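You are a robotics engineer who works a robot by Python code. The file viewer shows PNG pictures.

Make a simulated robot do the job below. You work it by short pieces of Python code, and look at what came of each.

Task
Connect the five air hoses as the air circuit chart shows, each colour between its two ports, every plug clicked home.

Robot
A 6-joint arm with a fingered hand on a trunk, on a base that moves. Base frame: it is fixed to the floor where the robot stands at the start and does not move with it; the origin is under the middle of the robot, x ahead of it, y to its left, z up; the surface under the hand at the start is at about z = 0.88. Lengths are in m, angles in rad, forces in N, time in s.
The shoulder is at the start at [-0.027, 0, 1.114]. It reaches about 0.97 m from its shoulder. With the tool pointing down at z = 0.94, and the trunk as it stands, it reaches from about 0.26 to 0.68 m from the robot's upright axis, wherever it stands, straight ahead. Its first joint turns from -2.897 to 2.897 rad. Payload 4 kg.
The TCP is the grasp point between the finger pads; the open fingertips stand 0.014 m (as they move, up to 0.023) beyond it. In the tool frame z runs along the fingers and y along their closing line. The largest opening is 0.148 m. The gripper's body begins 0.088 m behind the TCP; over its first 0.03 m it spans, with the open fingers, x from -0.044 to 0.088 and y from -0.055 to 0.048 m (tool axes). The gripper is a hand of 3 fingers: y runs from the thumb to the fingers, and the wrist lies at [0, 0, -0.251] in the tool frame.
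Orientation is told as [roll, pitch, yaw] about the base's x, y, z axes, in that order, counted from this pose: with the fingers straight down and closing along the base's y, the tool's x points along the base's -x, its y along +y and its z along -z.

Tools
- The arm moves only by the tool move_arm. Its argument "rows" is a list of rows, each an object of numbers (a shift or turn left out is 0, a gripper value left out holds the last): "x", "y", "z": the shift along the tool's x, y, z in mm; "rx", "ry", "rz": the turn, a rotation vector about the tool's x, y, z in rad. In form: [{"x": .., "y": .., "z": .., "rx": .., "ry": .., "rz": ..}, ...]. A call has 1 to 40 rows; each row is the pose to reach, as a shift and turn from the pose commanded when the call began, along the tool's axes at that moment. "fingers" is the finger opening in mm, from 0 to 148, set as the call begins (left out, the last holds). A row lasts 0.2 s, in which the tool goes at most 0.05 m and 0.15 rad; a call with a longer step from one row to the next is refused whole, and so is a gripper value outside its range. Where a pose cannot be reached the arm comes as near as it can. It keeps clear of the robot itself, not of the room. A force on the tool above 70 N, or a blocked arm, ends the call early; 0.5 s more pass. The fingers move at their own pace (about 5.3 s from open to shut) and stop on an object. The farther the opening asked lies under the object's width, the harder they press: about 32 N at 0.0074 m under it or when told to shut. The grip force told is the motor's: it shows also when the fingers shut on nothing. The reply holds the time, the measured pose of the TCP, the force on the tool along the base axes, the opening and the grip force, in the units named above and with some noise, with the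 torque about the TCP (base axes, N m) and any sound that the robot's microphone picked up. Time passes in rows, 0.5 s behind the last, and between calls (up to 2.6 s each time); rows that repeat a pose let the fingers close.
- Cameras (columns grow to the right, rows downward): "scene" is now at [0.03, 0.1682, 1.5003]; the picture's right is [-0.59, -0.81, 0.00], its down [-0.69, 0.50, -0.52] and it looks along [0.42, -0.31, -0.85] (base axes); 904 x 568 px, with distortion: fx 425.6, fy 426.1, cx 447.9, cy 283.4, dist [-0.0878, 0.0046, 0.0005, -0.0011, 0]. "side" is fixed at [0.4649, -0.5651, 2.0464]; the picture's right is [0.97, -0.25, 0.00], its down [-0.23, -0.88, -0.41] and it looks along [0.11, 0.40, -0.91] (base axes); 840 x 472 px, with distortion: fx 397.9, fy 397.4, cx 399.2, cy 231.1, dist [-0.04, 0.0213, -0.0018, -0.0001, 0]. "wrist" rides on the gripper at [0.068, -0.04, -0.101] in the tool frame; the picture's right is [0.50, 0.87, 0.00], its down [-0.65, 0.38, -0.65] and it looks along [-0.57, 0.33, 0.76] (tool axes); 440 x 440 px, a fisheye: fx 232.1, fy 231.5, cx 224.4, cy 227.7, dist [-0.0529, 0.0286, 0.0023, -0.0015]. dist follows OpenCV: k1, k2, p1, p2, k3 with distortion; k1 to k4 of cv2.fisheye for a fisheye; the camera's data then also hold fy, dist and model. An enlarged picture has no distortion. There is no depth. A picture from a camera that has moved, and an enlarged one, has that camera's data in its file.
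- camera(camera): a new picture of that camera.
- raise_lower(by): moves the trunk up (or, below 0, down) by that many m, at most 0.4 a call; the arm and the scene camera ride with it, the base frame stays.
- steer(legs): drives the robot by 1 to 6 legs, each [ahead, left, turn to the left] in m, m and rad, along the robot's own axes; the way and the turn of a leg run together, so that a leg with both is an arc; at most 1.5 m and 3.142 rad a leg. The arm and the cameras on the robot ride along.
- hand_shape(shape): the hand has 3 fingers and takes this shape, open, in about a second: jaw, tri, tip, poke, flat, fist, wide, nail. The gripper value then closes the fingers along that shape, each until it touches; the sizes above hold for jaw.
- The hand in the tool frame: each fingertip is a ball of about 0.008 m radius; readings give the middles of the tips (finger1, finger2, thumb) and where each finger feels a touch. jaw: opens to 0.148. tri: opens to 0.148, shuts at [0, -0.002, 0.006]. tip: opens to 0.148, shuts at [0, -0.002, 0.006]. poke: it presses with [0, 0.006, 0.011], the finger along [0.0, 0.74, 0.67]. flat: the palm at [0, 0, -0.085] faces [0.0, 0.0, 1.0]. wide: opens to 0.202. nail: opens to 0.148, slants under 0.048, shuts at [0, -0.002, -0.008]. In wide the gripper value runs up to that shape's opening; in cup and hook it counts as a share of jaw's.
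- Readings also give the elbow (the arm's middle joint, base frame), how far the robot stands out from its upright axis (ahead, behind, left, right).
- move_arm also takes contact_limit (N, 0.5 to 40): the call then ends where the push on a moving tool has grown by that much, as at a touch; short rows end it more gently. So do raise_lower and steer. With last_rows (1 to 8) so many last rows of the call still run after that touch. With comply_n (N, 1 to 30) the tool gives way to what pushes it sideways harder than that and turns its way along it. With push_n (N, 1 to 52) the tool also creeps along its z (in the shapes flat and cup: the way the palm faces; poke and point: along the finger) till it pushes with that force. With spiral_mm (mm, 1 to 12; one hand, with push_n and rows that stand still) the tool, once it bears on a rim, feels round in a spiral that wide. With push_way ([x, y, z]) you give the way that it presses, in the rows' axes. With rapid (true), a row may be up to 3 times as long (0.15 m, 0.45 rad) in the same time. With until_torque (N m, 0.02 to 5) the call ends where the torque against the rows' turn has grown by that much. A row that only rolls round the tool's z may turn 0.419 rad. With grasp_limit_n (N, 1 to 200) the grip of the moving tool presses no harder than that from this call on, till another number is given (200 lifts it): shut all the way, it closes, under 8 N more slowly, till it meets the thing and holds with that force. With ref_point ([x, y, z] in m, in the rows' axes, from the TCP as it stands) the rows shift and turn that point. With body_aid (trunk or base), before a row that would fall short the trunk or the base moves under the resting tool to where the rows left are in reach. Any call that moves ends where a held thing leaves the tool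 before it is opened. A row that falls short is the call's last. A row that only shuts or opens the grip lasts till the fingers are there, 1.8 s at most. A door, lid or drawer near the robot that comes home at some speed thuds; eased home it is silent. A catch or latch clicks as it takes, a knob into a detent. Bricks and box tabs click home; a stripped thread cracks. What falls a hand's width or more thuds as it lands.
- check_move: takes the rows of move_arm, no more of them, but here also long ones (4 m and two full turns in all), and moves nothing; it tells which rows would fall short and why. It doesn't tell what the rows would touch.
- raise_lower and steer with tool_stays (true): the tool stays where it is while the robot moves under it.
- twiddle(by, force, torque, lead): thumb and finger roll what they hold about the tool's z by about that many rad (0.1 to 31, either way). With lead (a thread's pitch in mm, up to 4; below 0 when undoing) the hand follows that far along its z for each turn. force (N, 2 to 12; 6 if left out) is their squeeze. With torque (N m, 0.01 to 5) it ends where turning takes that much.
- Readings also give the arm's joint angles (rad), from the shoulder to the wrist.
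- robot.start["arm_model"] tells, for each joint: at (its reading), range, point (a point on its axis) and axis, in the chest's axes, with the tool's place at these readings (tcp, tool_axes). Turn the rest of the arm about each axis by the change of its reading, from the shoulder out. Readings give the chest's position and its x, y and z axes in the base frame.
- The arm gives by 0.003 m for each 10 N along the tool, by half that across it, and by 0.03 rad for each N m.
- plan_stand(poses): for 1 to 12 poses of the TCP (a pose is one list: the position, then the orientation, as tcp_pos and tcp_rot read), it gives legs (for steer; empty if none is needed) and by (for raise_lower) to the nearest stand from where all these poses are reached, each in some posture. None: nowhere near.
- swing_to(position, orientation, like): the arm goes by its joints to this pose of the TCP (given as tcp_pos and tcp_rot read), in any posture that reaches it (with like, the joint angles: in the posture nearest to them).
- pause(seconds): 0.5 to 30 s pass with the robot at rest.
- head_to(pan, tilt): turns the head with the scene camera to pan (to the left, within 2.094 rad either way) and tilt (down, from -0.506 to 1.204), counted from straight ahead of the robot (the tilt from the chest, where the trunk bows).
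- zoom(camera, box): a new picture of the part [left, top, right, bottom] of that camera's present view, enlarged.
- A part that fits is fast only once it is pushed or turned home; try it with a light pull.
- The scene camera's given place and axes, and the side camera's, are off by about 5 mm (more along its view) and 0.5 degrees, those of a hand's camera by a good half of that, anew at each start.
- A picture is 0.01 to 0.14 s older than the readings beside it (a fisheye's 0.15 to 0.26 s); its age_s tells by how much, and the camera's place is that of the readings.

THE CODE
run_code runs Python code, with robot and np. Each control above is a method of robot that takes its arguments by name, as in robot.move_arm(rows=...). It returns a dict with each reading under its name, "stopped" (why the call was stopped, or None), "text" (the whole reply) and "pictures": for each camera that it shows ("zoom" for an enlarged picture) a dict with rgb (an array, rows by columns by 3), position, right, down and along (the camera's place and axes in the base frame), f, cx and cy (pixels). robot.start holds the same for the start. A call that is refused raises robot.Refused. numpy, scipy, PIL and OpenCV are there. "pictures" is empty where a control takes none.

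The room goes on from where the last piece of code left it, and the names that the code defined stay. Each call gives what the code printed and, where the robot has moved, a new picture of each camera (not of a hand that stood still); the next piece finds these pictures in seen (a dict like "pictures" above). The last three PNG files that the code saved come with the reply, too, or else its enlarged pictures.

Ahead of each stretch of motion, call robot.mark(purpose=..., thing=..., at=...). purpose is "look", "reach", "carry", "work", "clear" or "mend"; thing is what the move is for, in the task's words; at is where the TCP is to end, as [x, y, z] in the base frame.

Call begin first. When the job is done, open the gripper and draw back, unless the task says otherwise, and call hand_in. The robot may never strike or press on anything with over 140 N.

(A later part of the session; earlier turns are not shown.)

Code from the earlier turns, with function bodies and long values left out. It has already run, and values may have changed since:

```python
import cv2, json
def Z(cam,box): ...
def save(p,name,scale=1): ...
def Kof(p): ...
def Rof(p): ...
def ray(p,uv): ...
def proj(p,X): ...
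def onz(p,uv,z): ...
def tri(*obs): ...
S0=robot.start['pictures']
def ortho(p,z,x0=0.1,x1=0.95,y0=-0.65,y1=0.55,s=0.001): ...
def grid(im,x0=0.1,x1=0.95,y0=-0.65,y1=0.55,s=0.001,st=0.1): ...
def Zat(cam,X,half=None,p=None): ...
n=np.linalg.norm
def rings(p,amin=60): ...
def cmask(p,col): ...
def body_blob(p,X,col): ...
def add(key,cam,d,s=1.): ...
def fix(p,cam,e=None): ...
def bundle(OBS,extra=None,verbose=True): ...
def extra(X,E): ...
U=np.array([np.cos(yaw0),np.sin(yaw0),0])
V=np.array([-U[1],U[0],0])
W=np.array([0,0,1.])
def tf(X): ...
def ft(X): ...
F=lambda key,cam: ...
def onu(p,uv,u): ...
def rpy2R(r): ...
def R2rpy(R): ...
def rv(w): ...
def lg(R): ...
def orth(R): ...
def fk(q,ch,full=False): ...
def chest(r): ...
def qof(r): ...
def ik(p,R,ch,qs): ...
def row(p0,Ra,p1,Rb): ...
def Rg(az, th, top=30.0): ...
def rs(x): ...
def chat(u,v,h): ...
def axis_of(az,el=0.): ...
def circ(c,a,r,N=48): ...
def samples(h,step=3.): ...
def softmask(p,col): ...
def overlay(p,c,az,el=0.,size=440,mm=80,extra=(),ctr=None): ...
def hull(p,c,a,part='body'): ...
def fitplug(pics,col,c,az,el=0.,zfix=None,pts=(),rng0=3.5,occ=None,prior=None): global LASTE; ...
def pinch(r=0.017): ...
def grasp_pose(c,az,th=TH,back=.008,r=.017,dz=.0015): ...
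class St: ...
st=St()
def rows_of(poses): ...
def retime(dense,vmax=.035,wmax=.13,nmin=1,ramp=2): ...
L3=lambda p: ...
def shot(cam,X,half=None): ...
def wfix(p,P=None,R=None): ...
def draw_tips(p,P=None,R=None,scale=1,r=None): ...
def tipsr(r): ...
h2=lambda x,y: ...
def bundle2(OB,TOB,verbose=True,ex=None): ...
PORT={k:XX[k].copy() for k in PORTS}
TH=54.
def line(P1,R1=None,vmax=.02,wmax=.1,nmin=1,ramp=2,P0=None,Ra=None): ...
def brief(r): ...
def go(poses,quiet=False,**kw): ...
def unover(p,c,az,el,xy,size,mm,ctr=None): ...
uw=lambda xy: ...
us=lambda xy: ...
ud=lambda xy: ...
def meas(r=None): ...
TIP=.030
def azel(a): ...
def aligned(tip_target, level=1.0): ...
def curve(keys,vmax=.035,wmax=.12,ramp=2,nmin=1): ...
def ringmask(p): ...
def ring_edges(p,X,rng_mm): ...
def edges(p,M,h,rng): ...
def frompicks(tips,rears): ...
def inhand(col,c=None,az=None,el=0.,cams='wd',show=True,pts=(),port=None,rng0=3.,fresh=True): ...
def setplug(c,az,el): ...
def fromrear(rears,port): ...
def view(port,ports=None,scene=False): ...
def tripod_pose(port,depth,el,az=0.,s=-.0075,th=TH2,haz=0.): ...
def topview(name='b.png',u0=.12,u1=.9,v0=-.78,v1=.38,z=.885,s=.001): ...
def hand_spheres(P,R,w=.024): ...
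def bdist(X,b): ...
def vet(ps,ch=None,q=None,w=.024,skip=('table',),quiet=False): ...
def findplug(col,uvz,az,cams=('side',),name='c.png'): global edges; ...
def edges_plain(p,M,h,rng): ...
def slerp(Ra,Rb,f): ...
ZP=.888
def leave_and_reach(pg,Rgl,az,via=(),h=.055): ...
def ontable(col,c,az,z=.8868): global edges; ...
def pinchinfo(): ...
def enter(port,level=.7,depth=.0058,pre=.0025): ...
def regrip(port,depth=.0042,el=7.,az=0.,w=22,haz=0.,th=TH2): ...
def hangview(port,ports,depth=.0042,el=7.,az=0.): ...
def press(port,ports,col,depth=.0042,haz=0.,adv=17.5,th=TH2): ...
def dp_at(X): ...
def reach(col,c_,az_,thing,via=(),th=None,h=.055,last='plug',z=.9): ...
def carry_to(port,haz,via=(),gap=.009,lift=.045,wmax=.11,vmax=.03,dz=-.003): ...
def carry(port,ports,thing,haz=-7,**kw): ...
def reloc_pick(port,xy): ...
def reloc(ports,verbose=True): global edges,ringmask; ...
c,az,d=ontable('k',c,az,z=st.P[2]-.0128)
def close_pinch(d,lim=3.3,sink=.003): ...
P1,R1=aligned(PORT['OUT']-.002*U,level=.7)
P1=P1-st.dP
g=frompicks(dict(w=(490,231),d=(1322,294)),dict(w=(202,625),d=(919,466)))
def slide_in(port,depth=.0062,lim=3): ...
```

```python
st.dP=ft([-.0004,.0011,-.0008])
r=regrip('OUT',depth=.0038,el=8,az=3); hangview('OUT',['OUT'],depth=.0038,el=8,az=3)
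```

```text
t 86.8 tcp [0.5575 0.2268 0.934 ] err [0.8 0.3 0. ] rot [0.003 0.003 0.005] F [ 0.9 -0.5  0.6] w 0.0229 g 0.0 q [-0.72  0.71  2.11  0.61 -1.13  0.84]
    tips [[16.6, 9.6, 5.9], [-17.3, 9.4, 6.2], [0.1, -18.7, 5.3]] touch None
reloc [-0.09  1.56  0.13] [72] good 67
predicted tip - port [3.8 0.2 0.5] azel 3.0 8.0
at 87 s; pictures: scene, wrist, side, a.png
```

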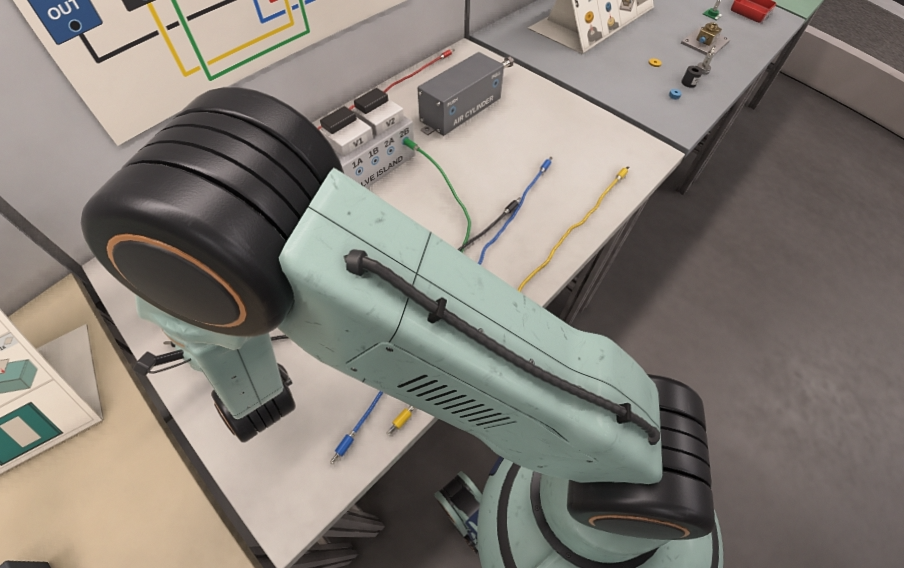

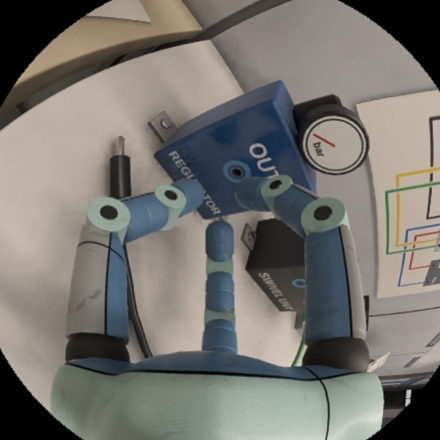

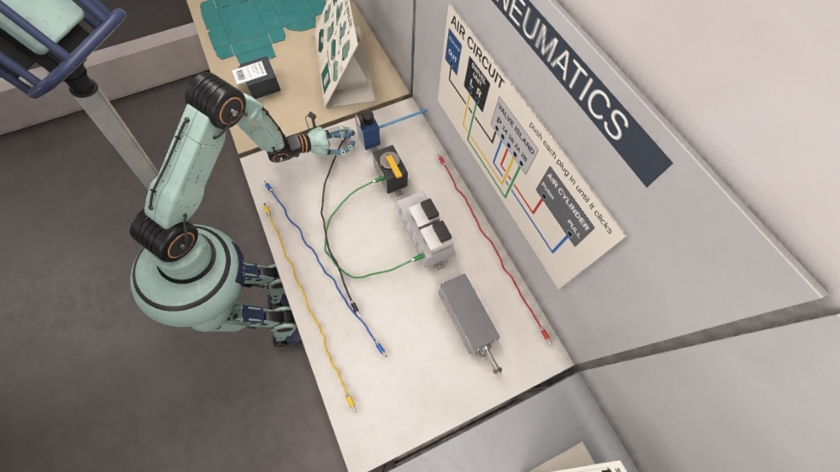

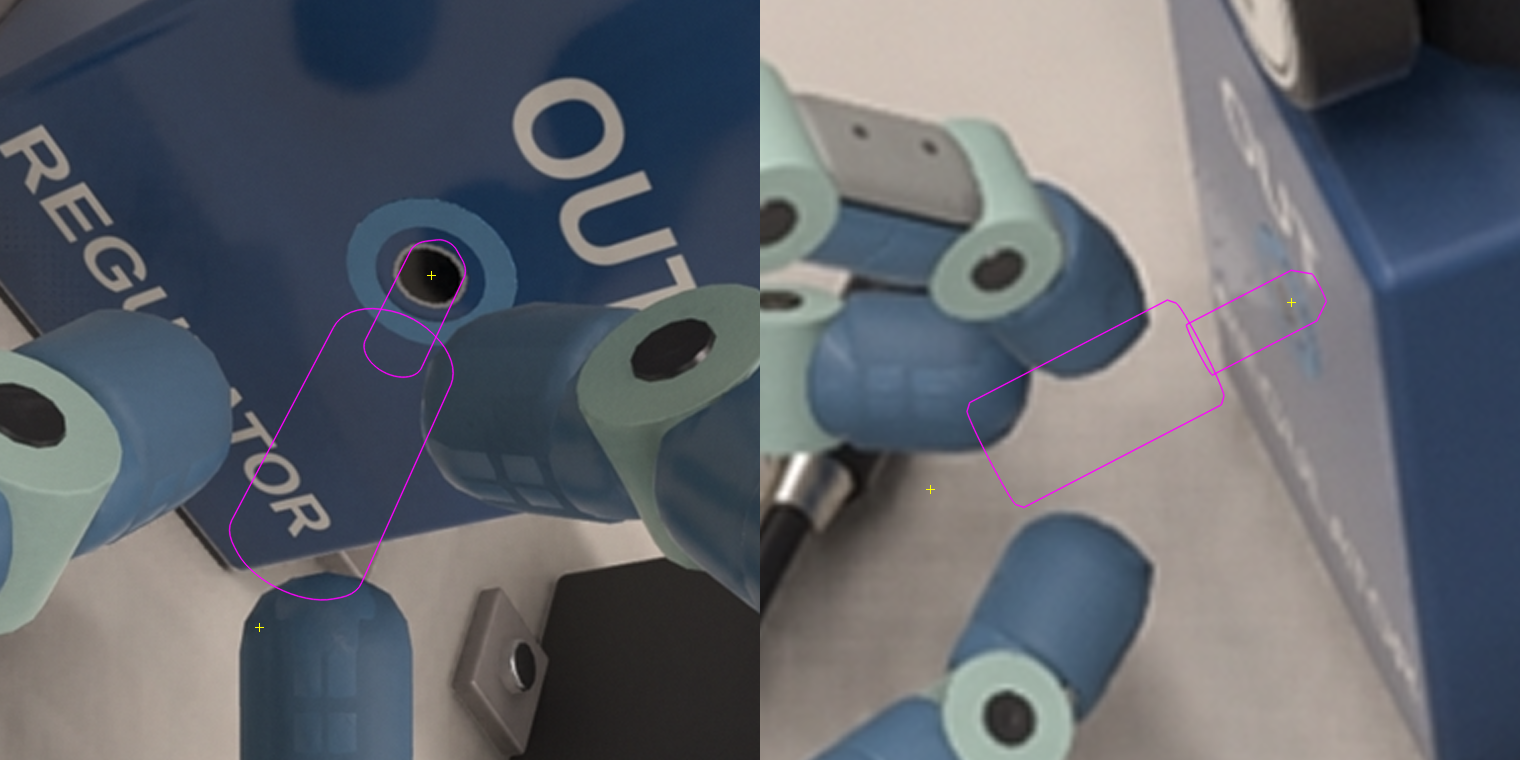

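```python
wz=fix(wfix(Z('wrist',[75,120,165,210]),st.P+st.dP),'wrist'); wf=fix(wfix(seen['wrist'],st.P+st.dP),'wrist')
A_=onz(wf,(120.5,137),ZP); B_=onz(wf,(120.5,178),ZP); az0=azel((A_-B_)/n(A_-B_))[0]; print(tf(A_),tf(B_),az0)
c_,az_,el,ne,md=fitplug([wz],'k',A_-TIP*axis_of(az0),az0,zfix=ZP); print(tf(c_),az_,ne,md)
save(np.hstack([overlay(wz,c_,az_,size=600,mm=90),overlay(fix(shot('side',c_),'side'),c_,az_,size=600,mm=120,extra=[c_-.022*axis_of(az_)])]),'a.png')
```

```text
[0.5785 0.2925 0.888 ] [0.5572 0.2729 0.888 ] 42.673487923372335
[0.5563 0.2726 0.888 ] 42.161070539713116 [82] 0.018219574869170543
at 87 s; pictures: a.png
```

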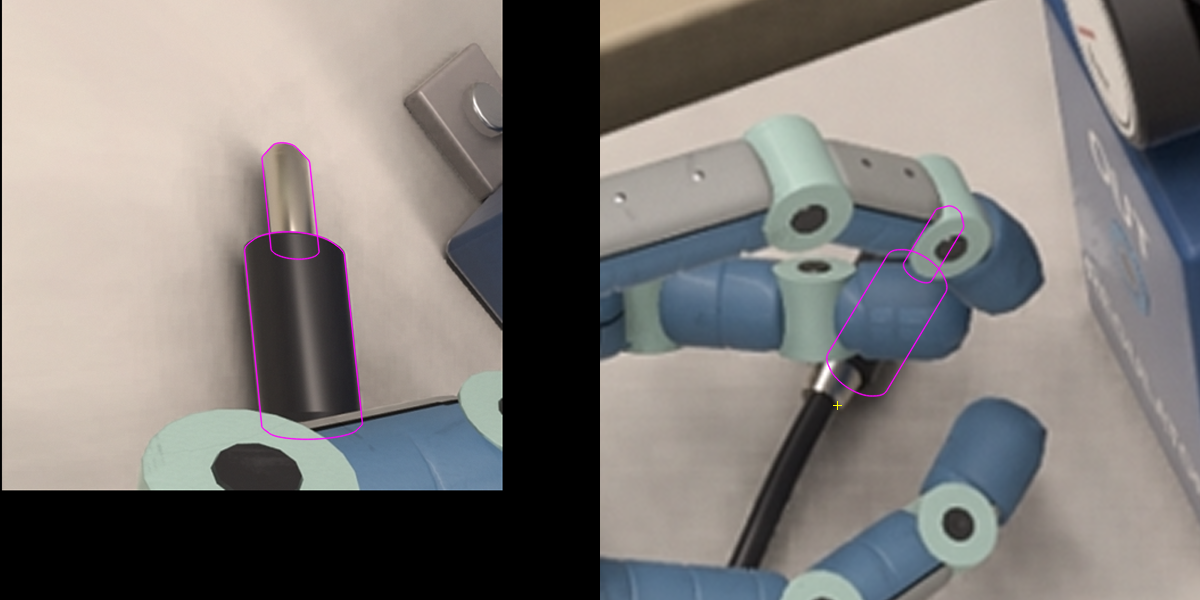

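```python
st.dP=ft([.0004,.0013,.0003]); c_[2]=ZP
def ontable(col,c,az,z=None,back=.008):
    z=st.P[2]-.0128 if z is None else z
    Wp=fix(wfix(Z('wrist',[165,130,295,260])),'wrist'); tp=np.array(st.last['fingertips'])
    def occ(p):
        if col not in 'bk': return []
        return [cv2.convexHull(proj(p,np.vstack([circ(st.P+st.R@t,p['along'],.0095),circ(st.P+st.R@(t+np.r_[t[:2]/n(t[:2])*.015,-.014]),p['along'],.0095)])).astype(np.float32)) for t in tp]
    c,az,el,ne,md=fitplug([Wp],col,c,az,zfix=z,occ=occ); save(overlay(Wp,c,az,size=600,mm=75),'c.png')
    haz,hel=azel(st.R[:,2]); p2,_=grasp_pose(c-back*axis_of(az),haz,90+hel,back=0); d=p2-st.P; d[2]=0; a=axis_of(haz)
    print('on table',tf(c),round(az,1),ne,round(md,2),'hand should go: along %.1f left %.1f'%(d@a*1e3,d@np.cross(W,a)*1e3)); return c,az,d
pg,Rgl=grasp_pose(c_-st.dP,az_,TH,back=.019); pg[2]=.8995
ps=curve([(ft([.545,.245,.93]),Rg(24,61)),(pg+.012*W,slerp(Rgl,st.R,.05)),(pg,Rgl)],vmax=.02,ramp=2); e=vet(ps)
if e[0]<1e-3 and e[1]<.45:
    robot.mark(purpose='mend',thing='black hose, left plug: pick it up again',at=L3(pg))
    r=go(ps); c,az,d=ontable('k',c_-st.dP,az_,back=.019)
```

```text
rows 9 ik err 0.0000 max dq 0.21 qmin [-0.71  0.58  2.05 -0.6  -1.11  0.84] qmax [-0.44  0.7   2.18  0.57 -0.62  1.22] {'reg': (19, 'f1tip', 0), 'gauge': (28, 'f1dip', 0), 'table': (10, 'f2pip', 8)}
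t 88.8 tcp [0.5425 0.2586 0.8994] err [ 0.6 -0.  -0.1] rot [ 0.003 -0.001  0.001] F [ 0.7 -0.5  1.8] w 0.023 g 0.1 q [-0.44  0.63  2.05 -0.61 -0.62  1.22]
    tips [[16.6, 9.6, 5.9], [-15.4, 8.0, 5.6], [0.1, -18.7, 5.3]] touch [None, None, [-0.0048, -0.0193, 0.0147]]
on table [0.5496 0.274  0.8867] 46.2 [63] 0.04 hand should go: along -2.8 left 4.9
at 89 s; pictures: scene, wrist, side, c.png
```

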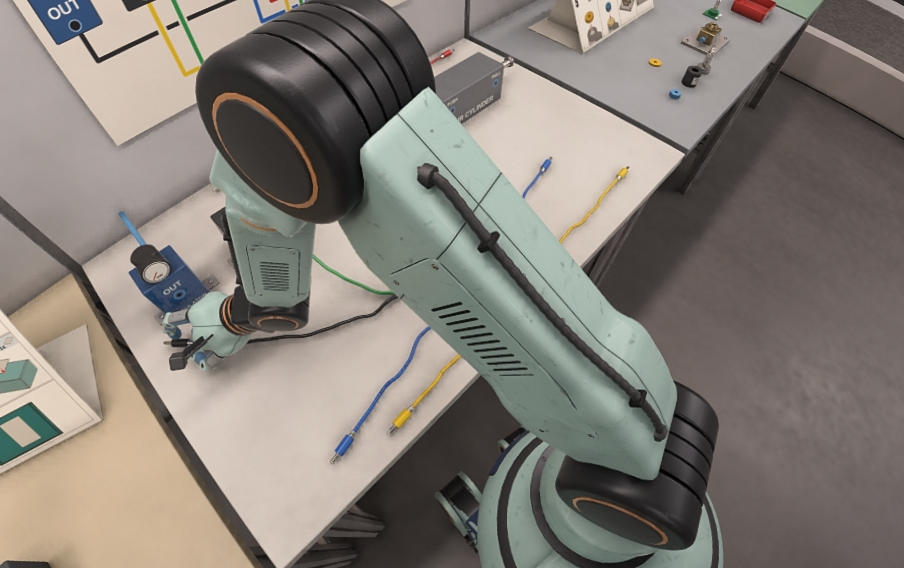

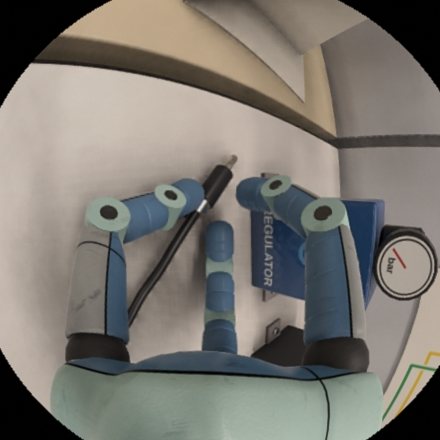

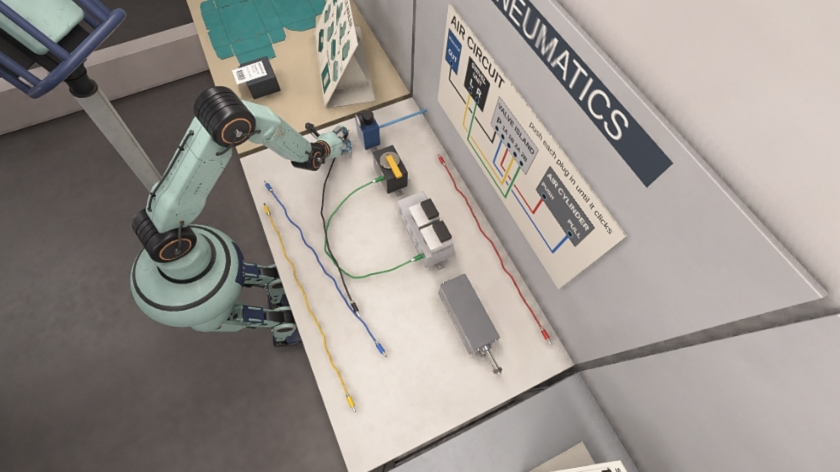

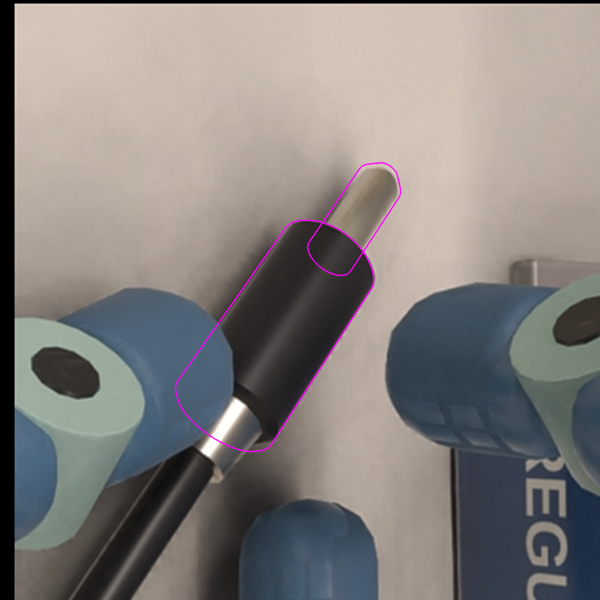

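```python
P_=st.P.copy(); R_=Rg(45,TH); d2=d*.85
r=go([(P_+d2*.5+.001*W,slerp(st.R,R_,.5)),(P_+d2,R_)],quiet=True)
c,az,d=ontable('k',c,az,back=.019)
def close_neck(d,lim=3.3,sink=.0035,w=8):
    P_=st.P.copy()
    r=go([(P_+d*min(1,(i+1)/2)-sink*f*W,st.R) for i,f in enumerate([.2,.45,.7,.9,1,1])],fingers=w,grasp_limit_n=lim)
    t=r.get('touch'); tp=np.array(r['fingertips']); print('pinch dist %.1f'%(n(tp[1]-tp[2])*1e3))
    a=axis_of(azel(st.R[:,2])[0]); st.at=st.R.T@a; st.ct=(tp[1]+tp[2])/2+.0175*st.at-.0025*st.R.T@W
    return bool(t and t[1] and t[2])
if n(d)<.003:
    close_neck(d*.7); c,az,d=ontable('k',c,az,z=c[2],back=.019); a_=axis_of(az); B=np.array([a_,np.cross(W,a_),W])
    for t in st.last['fingertips']+[t for t in (st.last.get('touch') or []) if t]: print((B@(st.P+st.R@np.array(t)-c)*1e3).round(1))
```

```text
on table [0.5543 0.2749 0.8867] 46.1 [43] 0.04 hand should go: along 3.6 left -1.9
at 90 s; pictures: scene, wrist, side, c.png
```

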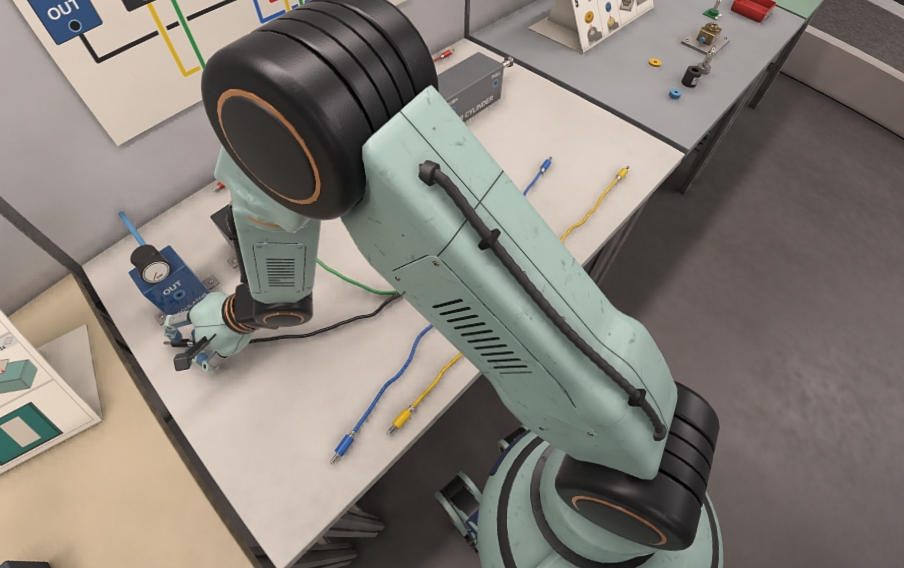

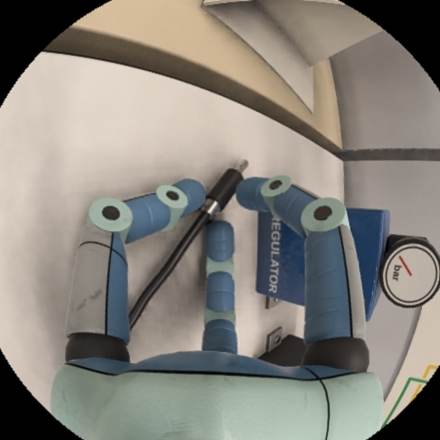

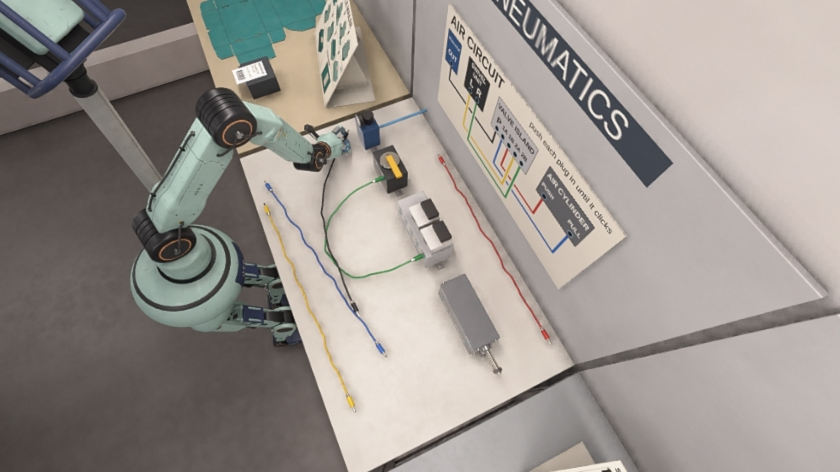

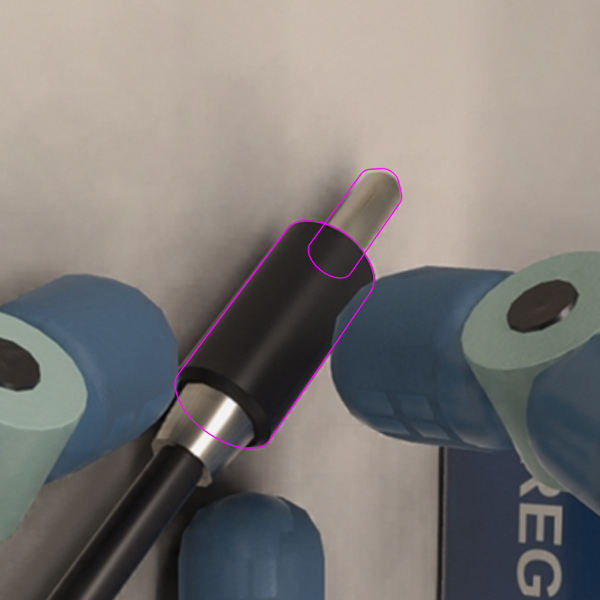

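```python
c,az,d=ontable('k',c,az,back=.019)
def rel_tips(c,az,el=0.):
    a_=axis_of(az,el); l=np.cross(W,a_); l/=n(l); B=np.array([a_,l,np.cross(a_,l)])
    print('tips',[(B@(st.P+st.R@np.array(t)-c)*1e3).round(1).tolist() for t in st.last['fingertips']],'touch',[(B@(st.P+st.R@np.array(t)-c)*1e3).round(1).tolist() if t else None for t in (st.last.get('touch') or [])])
close_neck(d*.85); rel_tips(c,az); view(None)
```

```text
on table [0.5541 0.275  0.8867] 46.9 [42] 0.06 hand should go: along 3.5 left -2.0
t 91.0 tcp [0.5397 0.2619 0.8963] err [-0.9  0.8  0.3] rot [ 0.003 -0.002 -0.002] F [-0.6 -0.4  1.9] w 0.0093 g 3.5 q [-0.43  0.64  2.04 -0.69 -0.64  1.25]
    tips [[8.2, 4.2, 4.6], [-10.7, 7.3, 4.4], [0.1, -10.6, 5.1]] touch [None, [-0.0083, 0.0021, 0.0066], [-0.004, -0.0081, 0.0091]]
pinch dist 20.9
tips [[-10.2, 0.5, 14.0], [-19.5, -11.4, 2.2], [-18.0, 9.5, 2.1]] touch [None, [-17.8, -5.7, 0.5], [-16.3, 5.2, -2.1]]
at 91 s; pictures: scene, wrist, side, c.png, a.png
```

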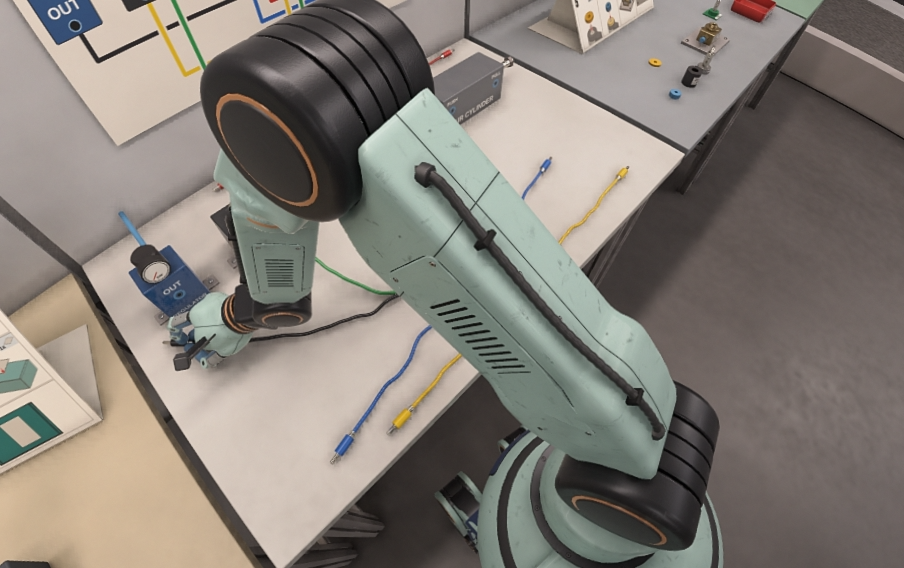

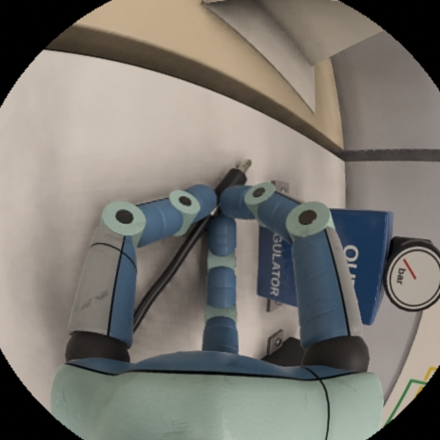

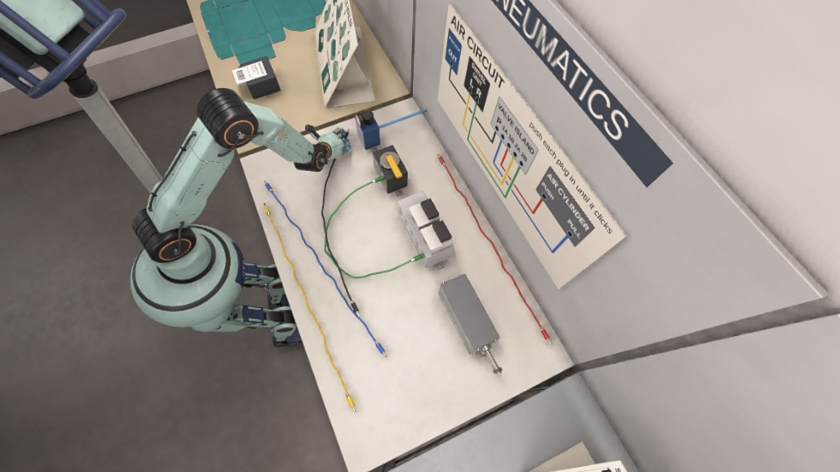

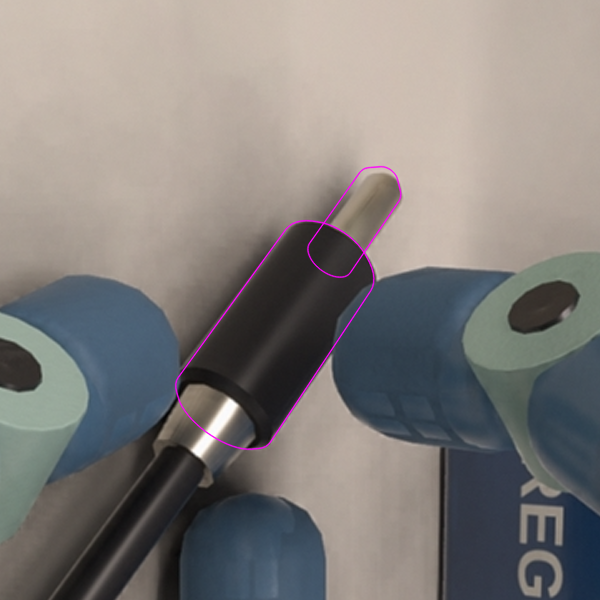

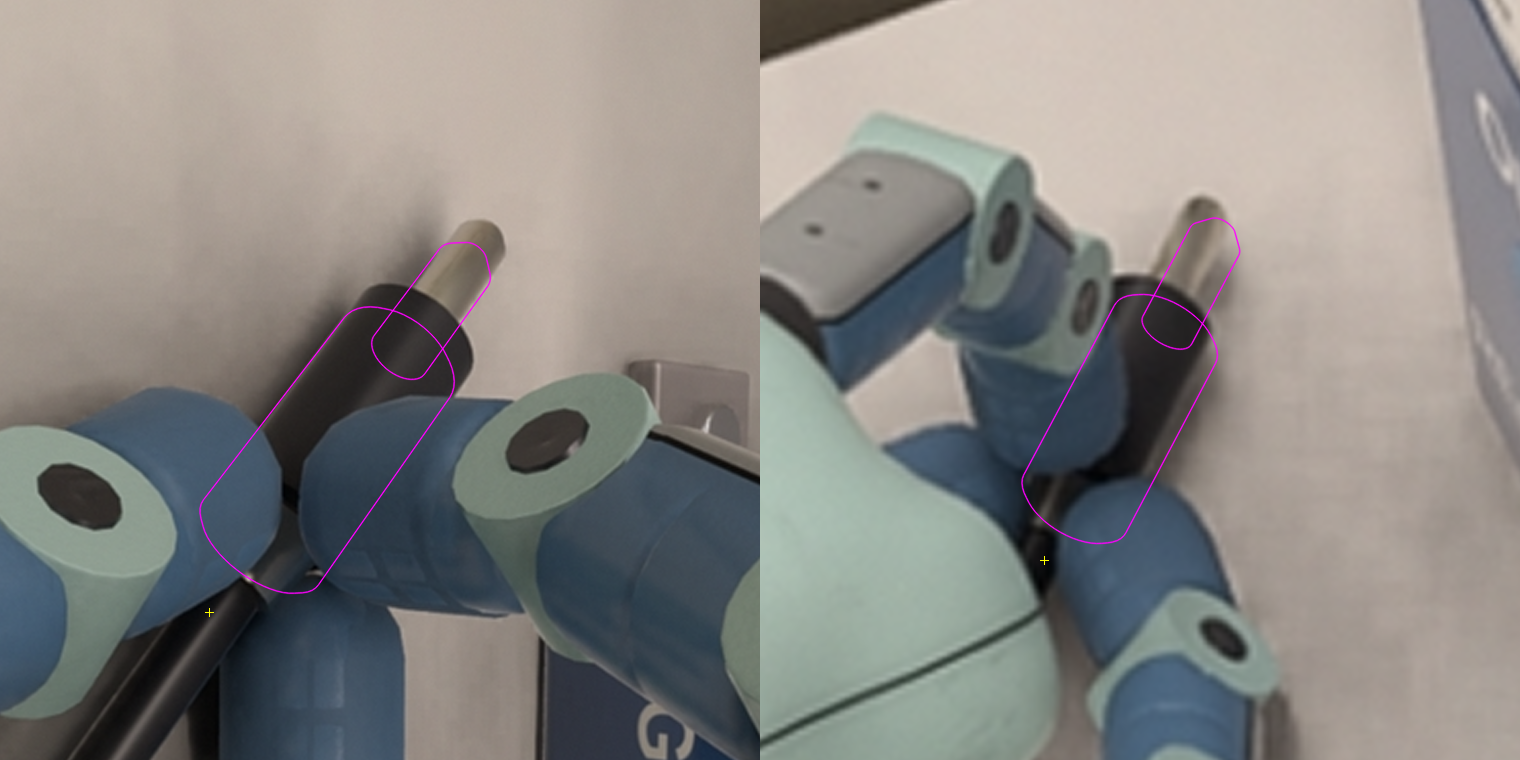

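```python
st.ct=st.ct+.003*st.at
R1=Rg(-7,TH); P1=PORT['OUT']-.009*U-.001*W-R1@st.ct-TIP*U-st.dP
ps=curve([(st.P+.03*W-.008*U,slerp(st.R,R1,.1)),(P1-.012*U+.002*W+.006*V,slerp(R1,st.R,.1)),(P1,R1)],wmax=.11,vmax=.03,ramp=3); ps+=[ps[-1]]; e=vet(ps,w=.012)
if e[0]<1e-3 and e[1]<.45:
    robot.mark(purpose='carry',thing='black hose, left plug to regulator OUT',at=L3(P1))
    r=go(ps); st.at=st.R.T@axis_of(0,2); view('OUT',['OUT'])
```

```text
rows 13 ik err 0.0000 max dq 0.23 qmin [-0.78  0.5   2.05 -0.66 -0.74  0.51] qmax [-0.44  0.62  2.17  1.07 -0.58  1.24] {'table': (14, 'f2pip', 0)}
t 94.1 tcp [0.5367 0.2301 0.9439] err [ 1.2 -0.6  0.4] rot [ 0.002 -0.002 -0.004] F [-0.1 -0.5  0.5] w 0.0096 g 3.7 q [-0.78  0.56  2.05  1.07 -0.74  0.51]
    tips [[8.2, 4.2, 4.6], [-10.0, 8.4, 4.9], [0.1, -10.6, 5.1]] touch [None, [-0.0086, 0.0011, 0.0057], [-0.0036, -0.0061, 0.0084]]
reloc [ 0.66  0.18 -0.21] [108] good 106
predicted tip - port [-8.8 -1.1 -0.5] azel 0.0 2.0
at 94 s; pictures: scene, wrist, side, a.png
```

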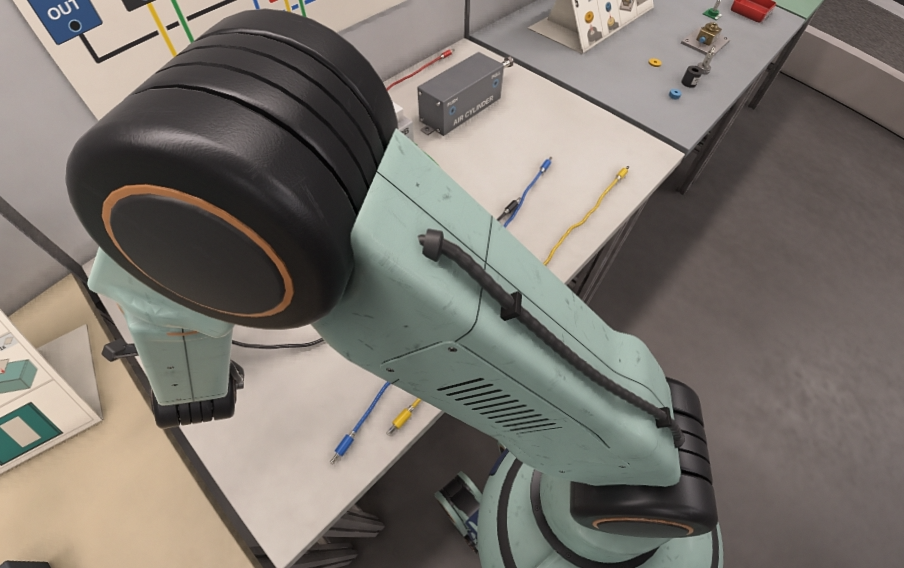

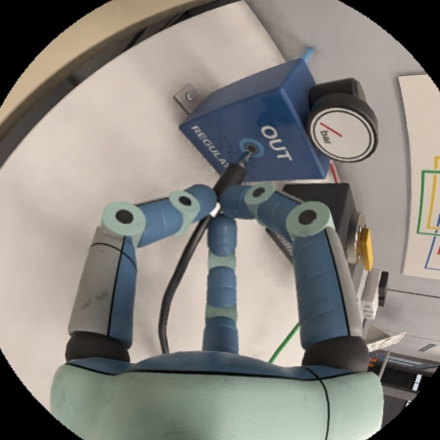

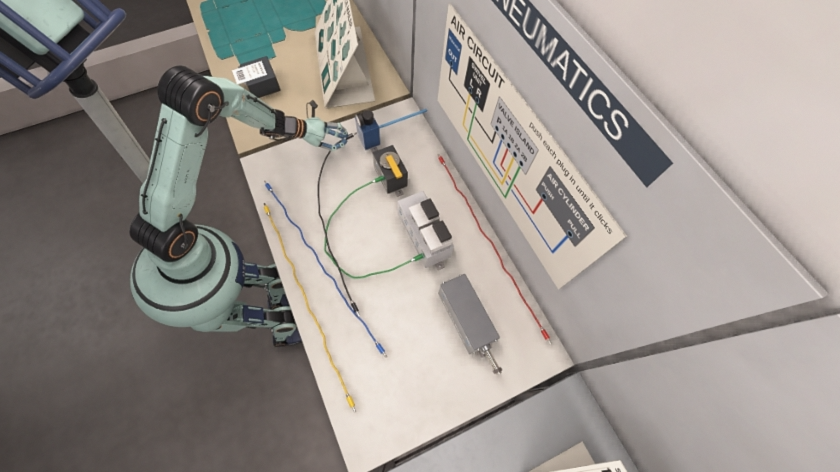

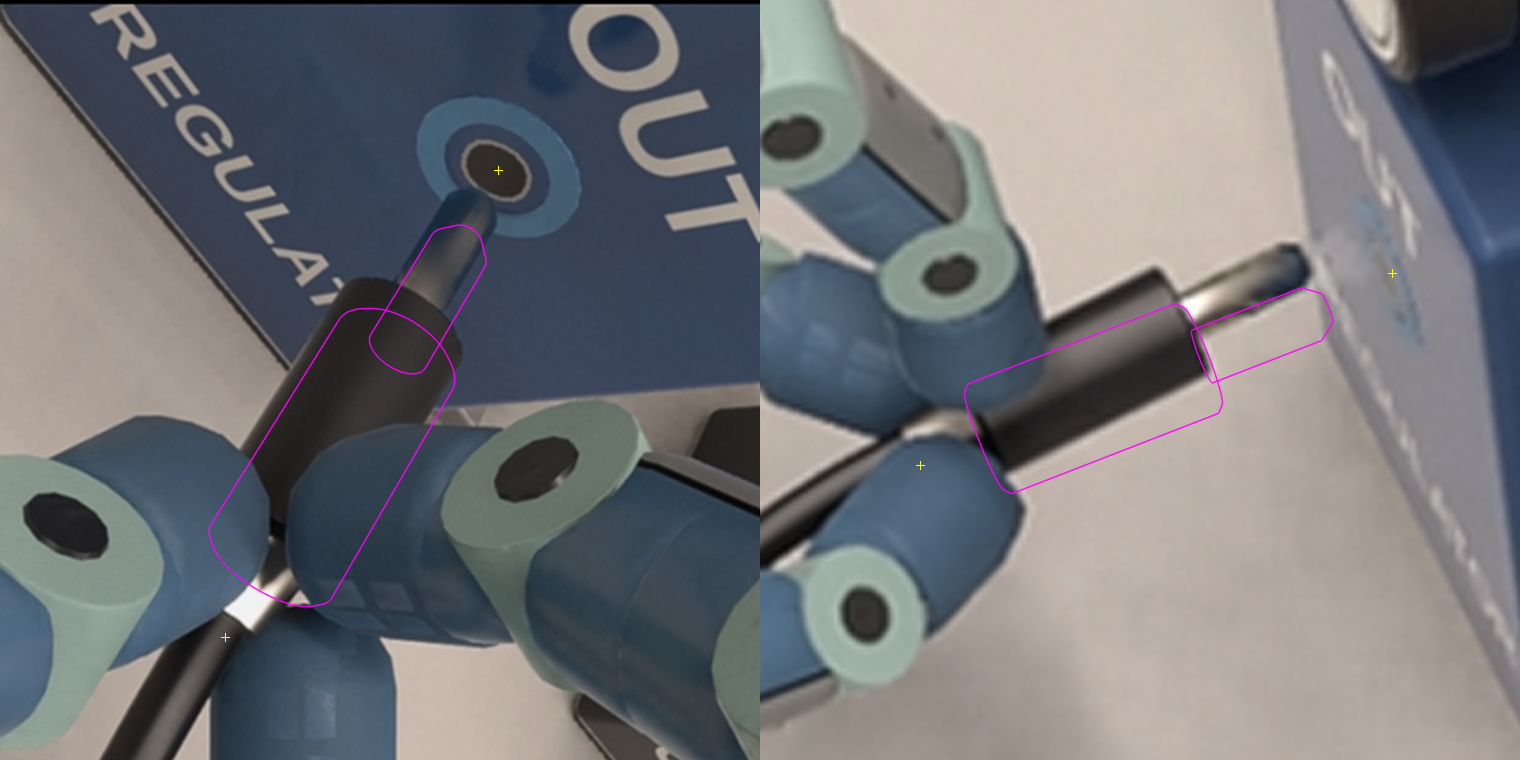

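```python
def view(port,ports=None,scene=False):
    if ports: reloc(ports)
    P=st.P+st.dP; c=P+st.R@st.ct; az,el=azel(st.R@st.at); a=axis_of(az,el)
    u=proj(fix(wfix(S0['wrist'],P),'wrist'),c+.01*a)
    st.wraw=Z('wrist',[u[0]-62,u[1]-62,u[0]+62,u[1]+62]); Wp=fix(wfix(st.wraw,P),'wrist'); Sp=fix(shot('scene',c),'scene'); Dp=fix(shot('side',c),'side'); st.pics=(Wp,Sp,Dp)
    ex=([PORT[port]] if port else [])+[c-.022*a]
    st.un=dict(w=lambda xy:unover(Wp,c,az,el,xy,760,75,c+.010*a),s=lambda xy:unover(Sp,c,az,el,np.array(xy)-[1520,0],380,90),d=lambda xy:unover(Dp,c,az,el,np.array(xy)-[760,0],760,90))
    save(np.hstack([overlay(Wp,c,az,el,size=760,mm=75,extra=ex,ctr=c+.010*a),overlay(Dp,c,az,el,size=760,mm=90,extra=ex)]+([np.vstack([overlay(Sp,c,az,el,size=380,mm=90,extra=ex),np.zeros((380,380,3),np.uint8)])] if scene else [])),'a.png')
    def px(k,X):
        p={'w':Wp,'d':Dp}[k]; o=st.un[k]((0,0)); s=st.un[k]((1,1))-o; return ((proj(p,X)-o)/s).round(0)
    print('model px: w tip',px('w',c+TIP*a),'rear',px('w',c-.022*a),' d tip',px('d',c+TIP*a),'rear',px('d',c-.022*a))
    if port: print('predicted tip - port',(tf(c+TIP*a-PORT[port])*1000).round(1),'azel',round(az,1),round(el,1))
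def approach(port,ports,level=.8,gap=.002):
    P1,R1=aligned(PORT[port]-gap*U,level=level); P1=P1-st.dP
    robot.mark(purpose='work',thing='set the plug into port '+port,at=L3(P1+.012*U))
    r=go(line(P1,R1,vmax=.005,wmax=.07,ramp=1)); view(port,ports)
reloc_pick('OUT',(496.5,170))
g=frompicks(dict(w=(478,196),d=(1307,259)),dict(w=(238,622),d=(912,448))); setplug(*g); pinchinfo()
approach('OUT',['OUT'])
```

```text
dP [ 0.73  0.14 -0.1 ]
picks: len 51.8 [0.34 0.34] [0.68 0.68] azel [3.6 4.3] tip [0.5869 0.2315 0.9391]
pinch back 19.7, off (v,z) 0.7 1.2
t 95.0 tcp [0.5427 0.2311 0.9435] err [-0.1  0.6  0.9] rot [0.002 0.001 0.005] F [-0.5  0.6 -0.6] w 0.0096 g 3.0 q [-0.78  0.56  1.98  1.26 -0.69  0.35]
    tips [[8.2, 4.2, 4.6], [-10.0, 8.4, 4.9], [0.1, -10.6, 5.1]] touch [None, [-0.0086, 0.0014, 0.0058], [-0.0029, -0.0058, 0.0082]]
reloc [ 0.14  0.69 -0.45] [110] good 96
model px: w tip [466. 228.] rear [229. 647.]  d tip [1328.  310.] rear [920. 462.]
predicted tip - port [-2.6  0.5 -0.3] azel 0.0 0.9
at 95 s; pictures: scene, wrist, side, a.png
```

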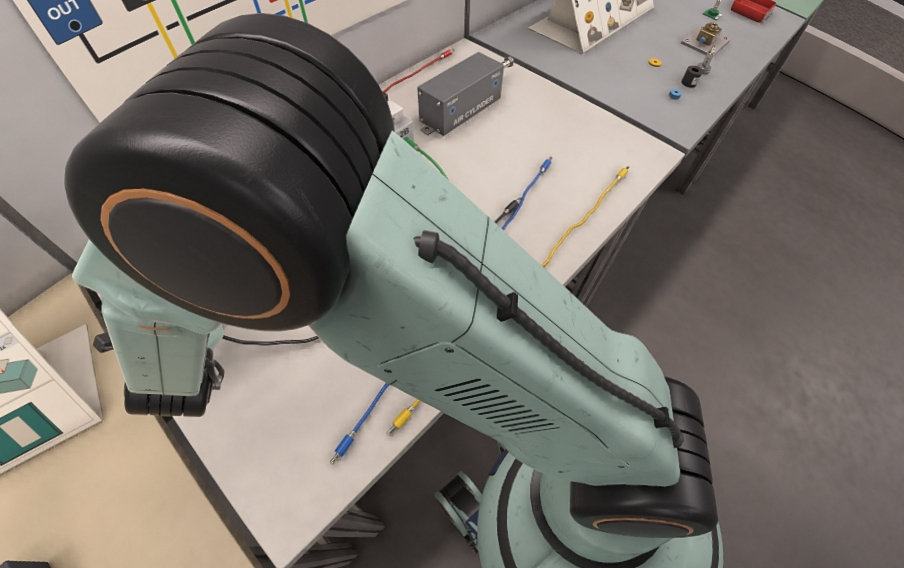

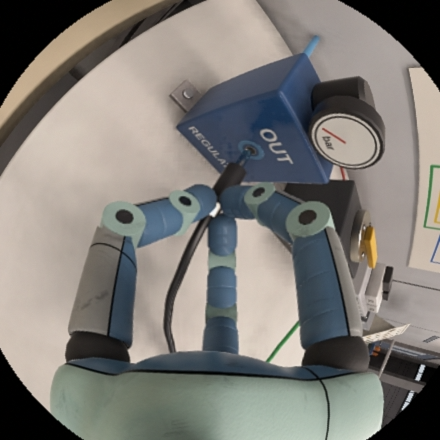

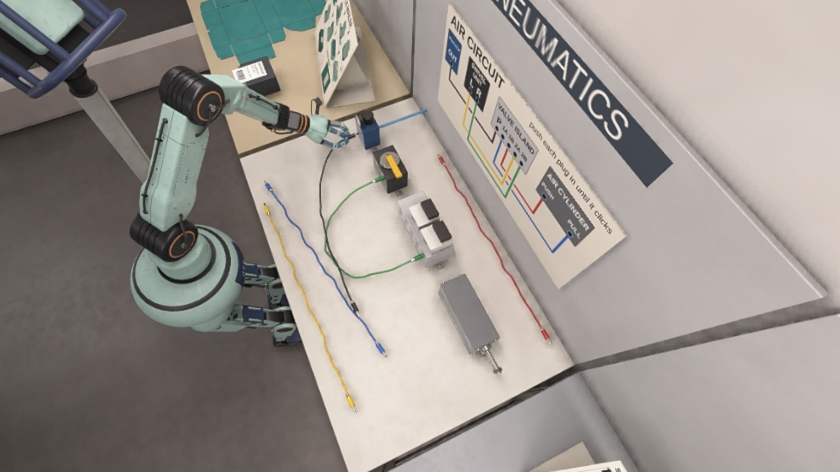

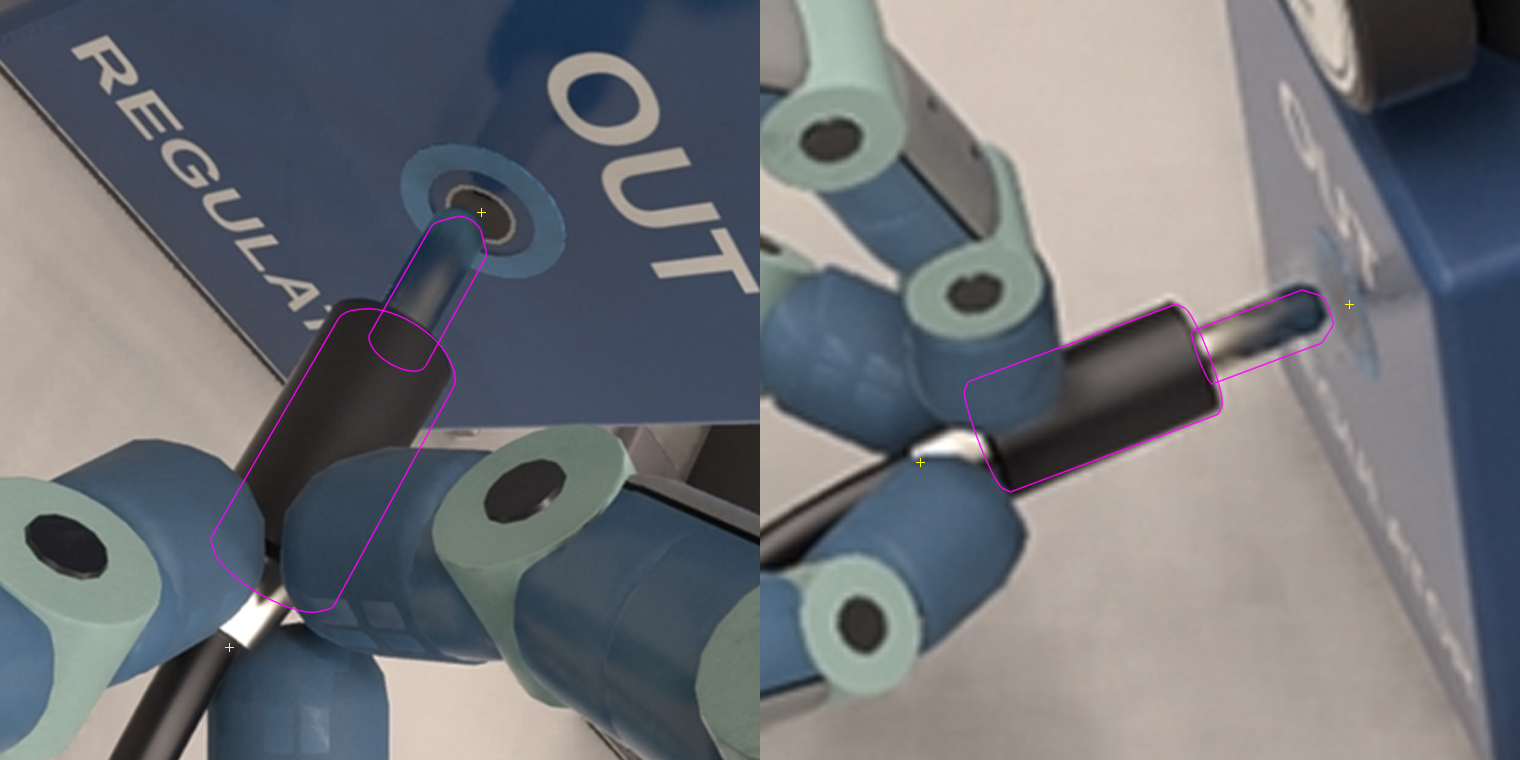

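```python
reloc_pick('OUT',(480.5,213))
g=frompicks(dict(w=(462,218),d=(1323,303)),dict(w=(231,640),d=(920,466))); setplug(*g); print((tf(g[0]+TIP*axis_of(*g[1:])-PORT['OUT'])*1e3).round(1))
r=slide_in('OUT',depth=.0095,lim=5); view('OUT',['OUT'])
```

```text
dP [ 0.23  0.68 -0.37]
picks: len 51.7 [0.21 0.21] [0.52 0.52] azel [1.4 1.5] tip [0.5932 0.2299 0.9351]
[-2.6  1.7 -0.1]
t 96.7 tcp [0.5511 0.2296 0.9434] err [0. 0. 0.] rot [0. 0. 0.] F [-1.1  0.1 -0.8] w 0.0079 g 0.1 q [-0.76  0.57  1.95  1.26 -0.68  0.33]
    tips [[11.1, 6.2, 5.8], [-9.5, 5.4, 6.3], [0.2, -11.4, 5.9]] touch None
    !! stopped in row 8: the held thing left the tool; the commanded pose is now the measured one
reloc [-1.08  0.17 -1.3 ] [87] good 77
model px: w tip [465. 224.] rear [231. 651.]  d tip [1325.  304.] rear [923. 469.]
predicted tip - port [ 4.5  0.5 -0.3] azel 1.7 1.5
at 97 s; pictures: scene, wrist, side, a.png
```

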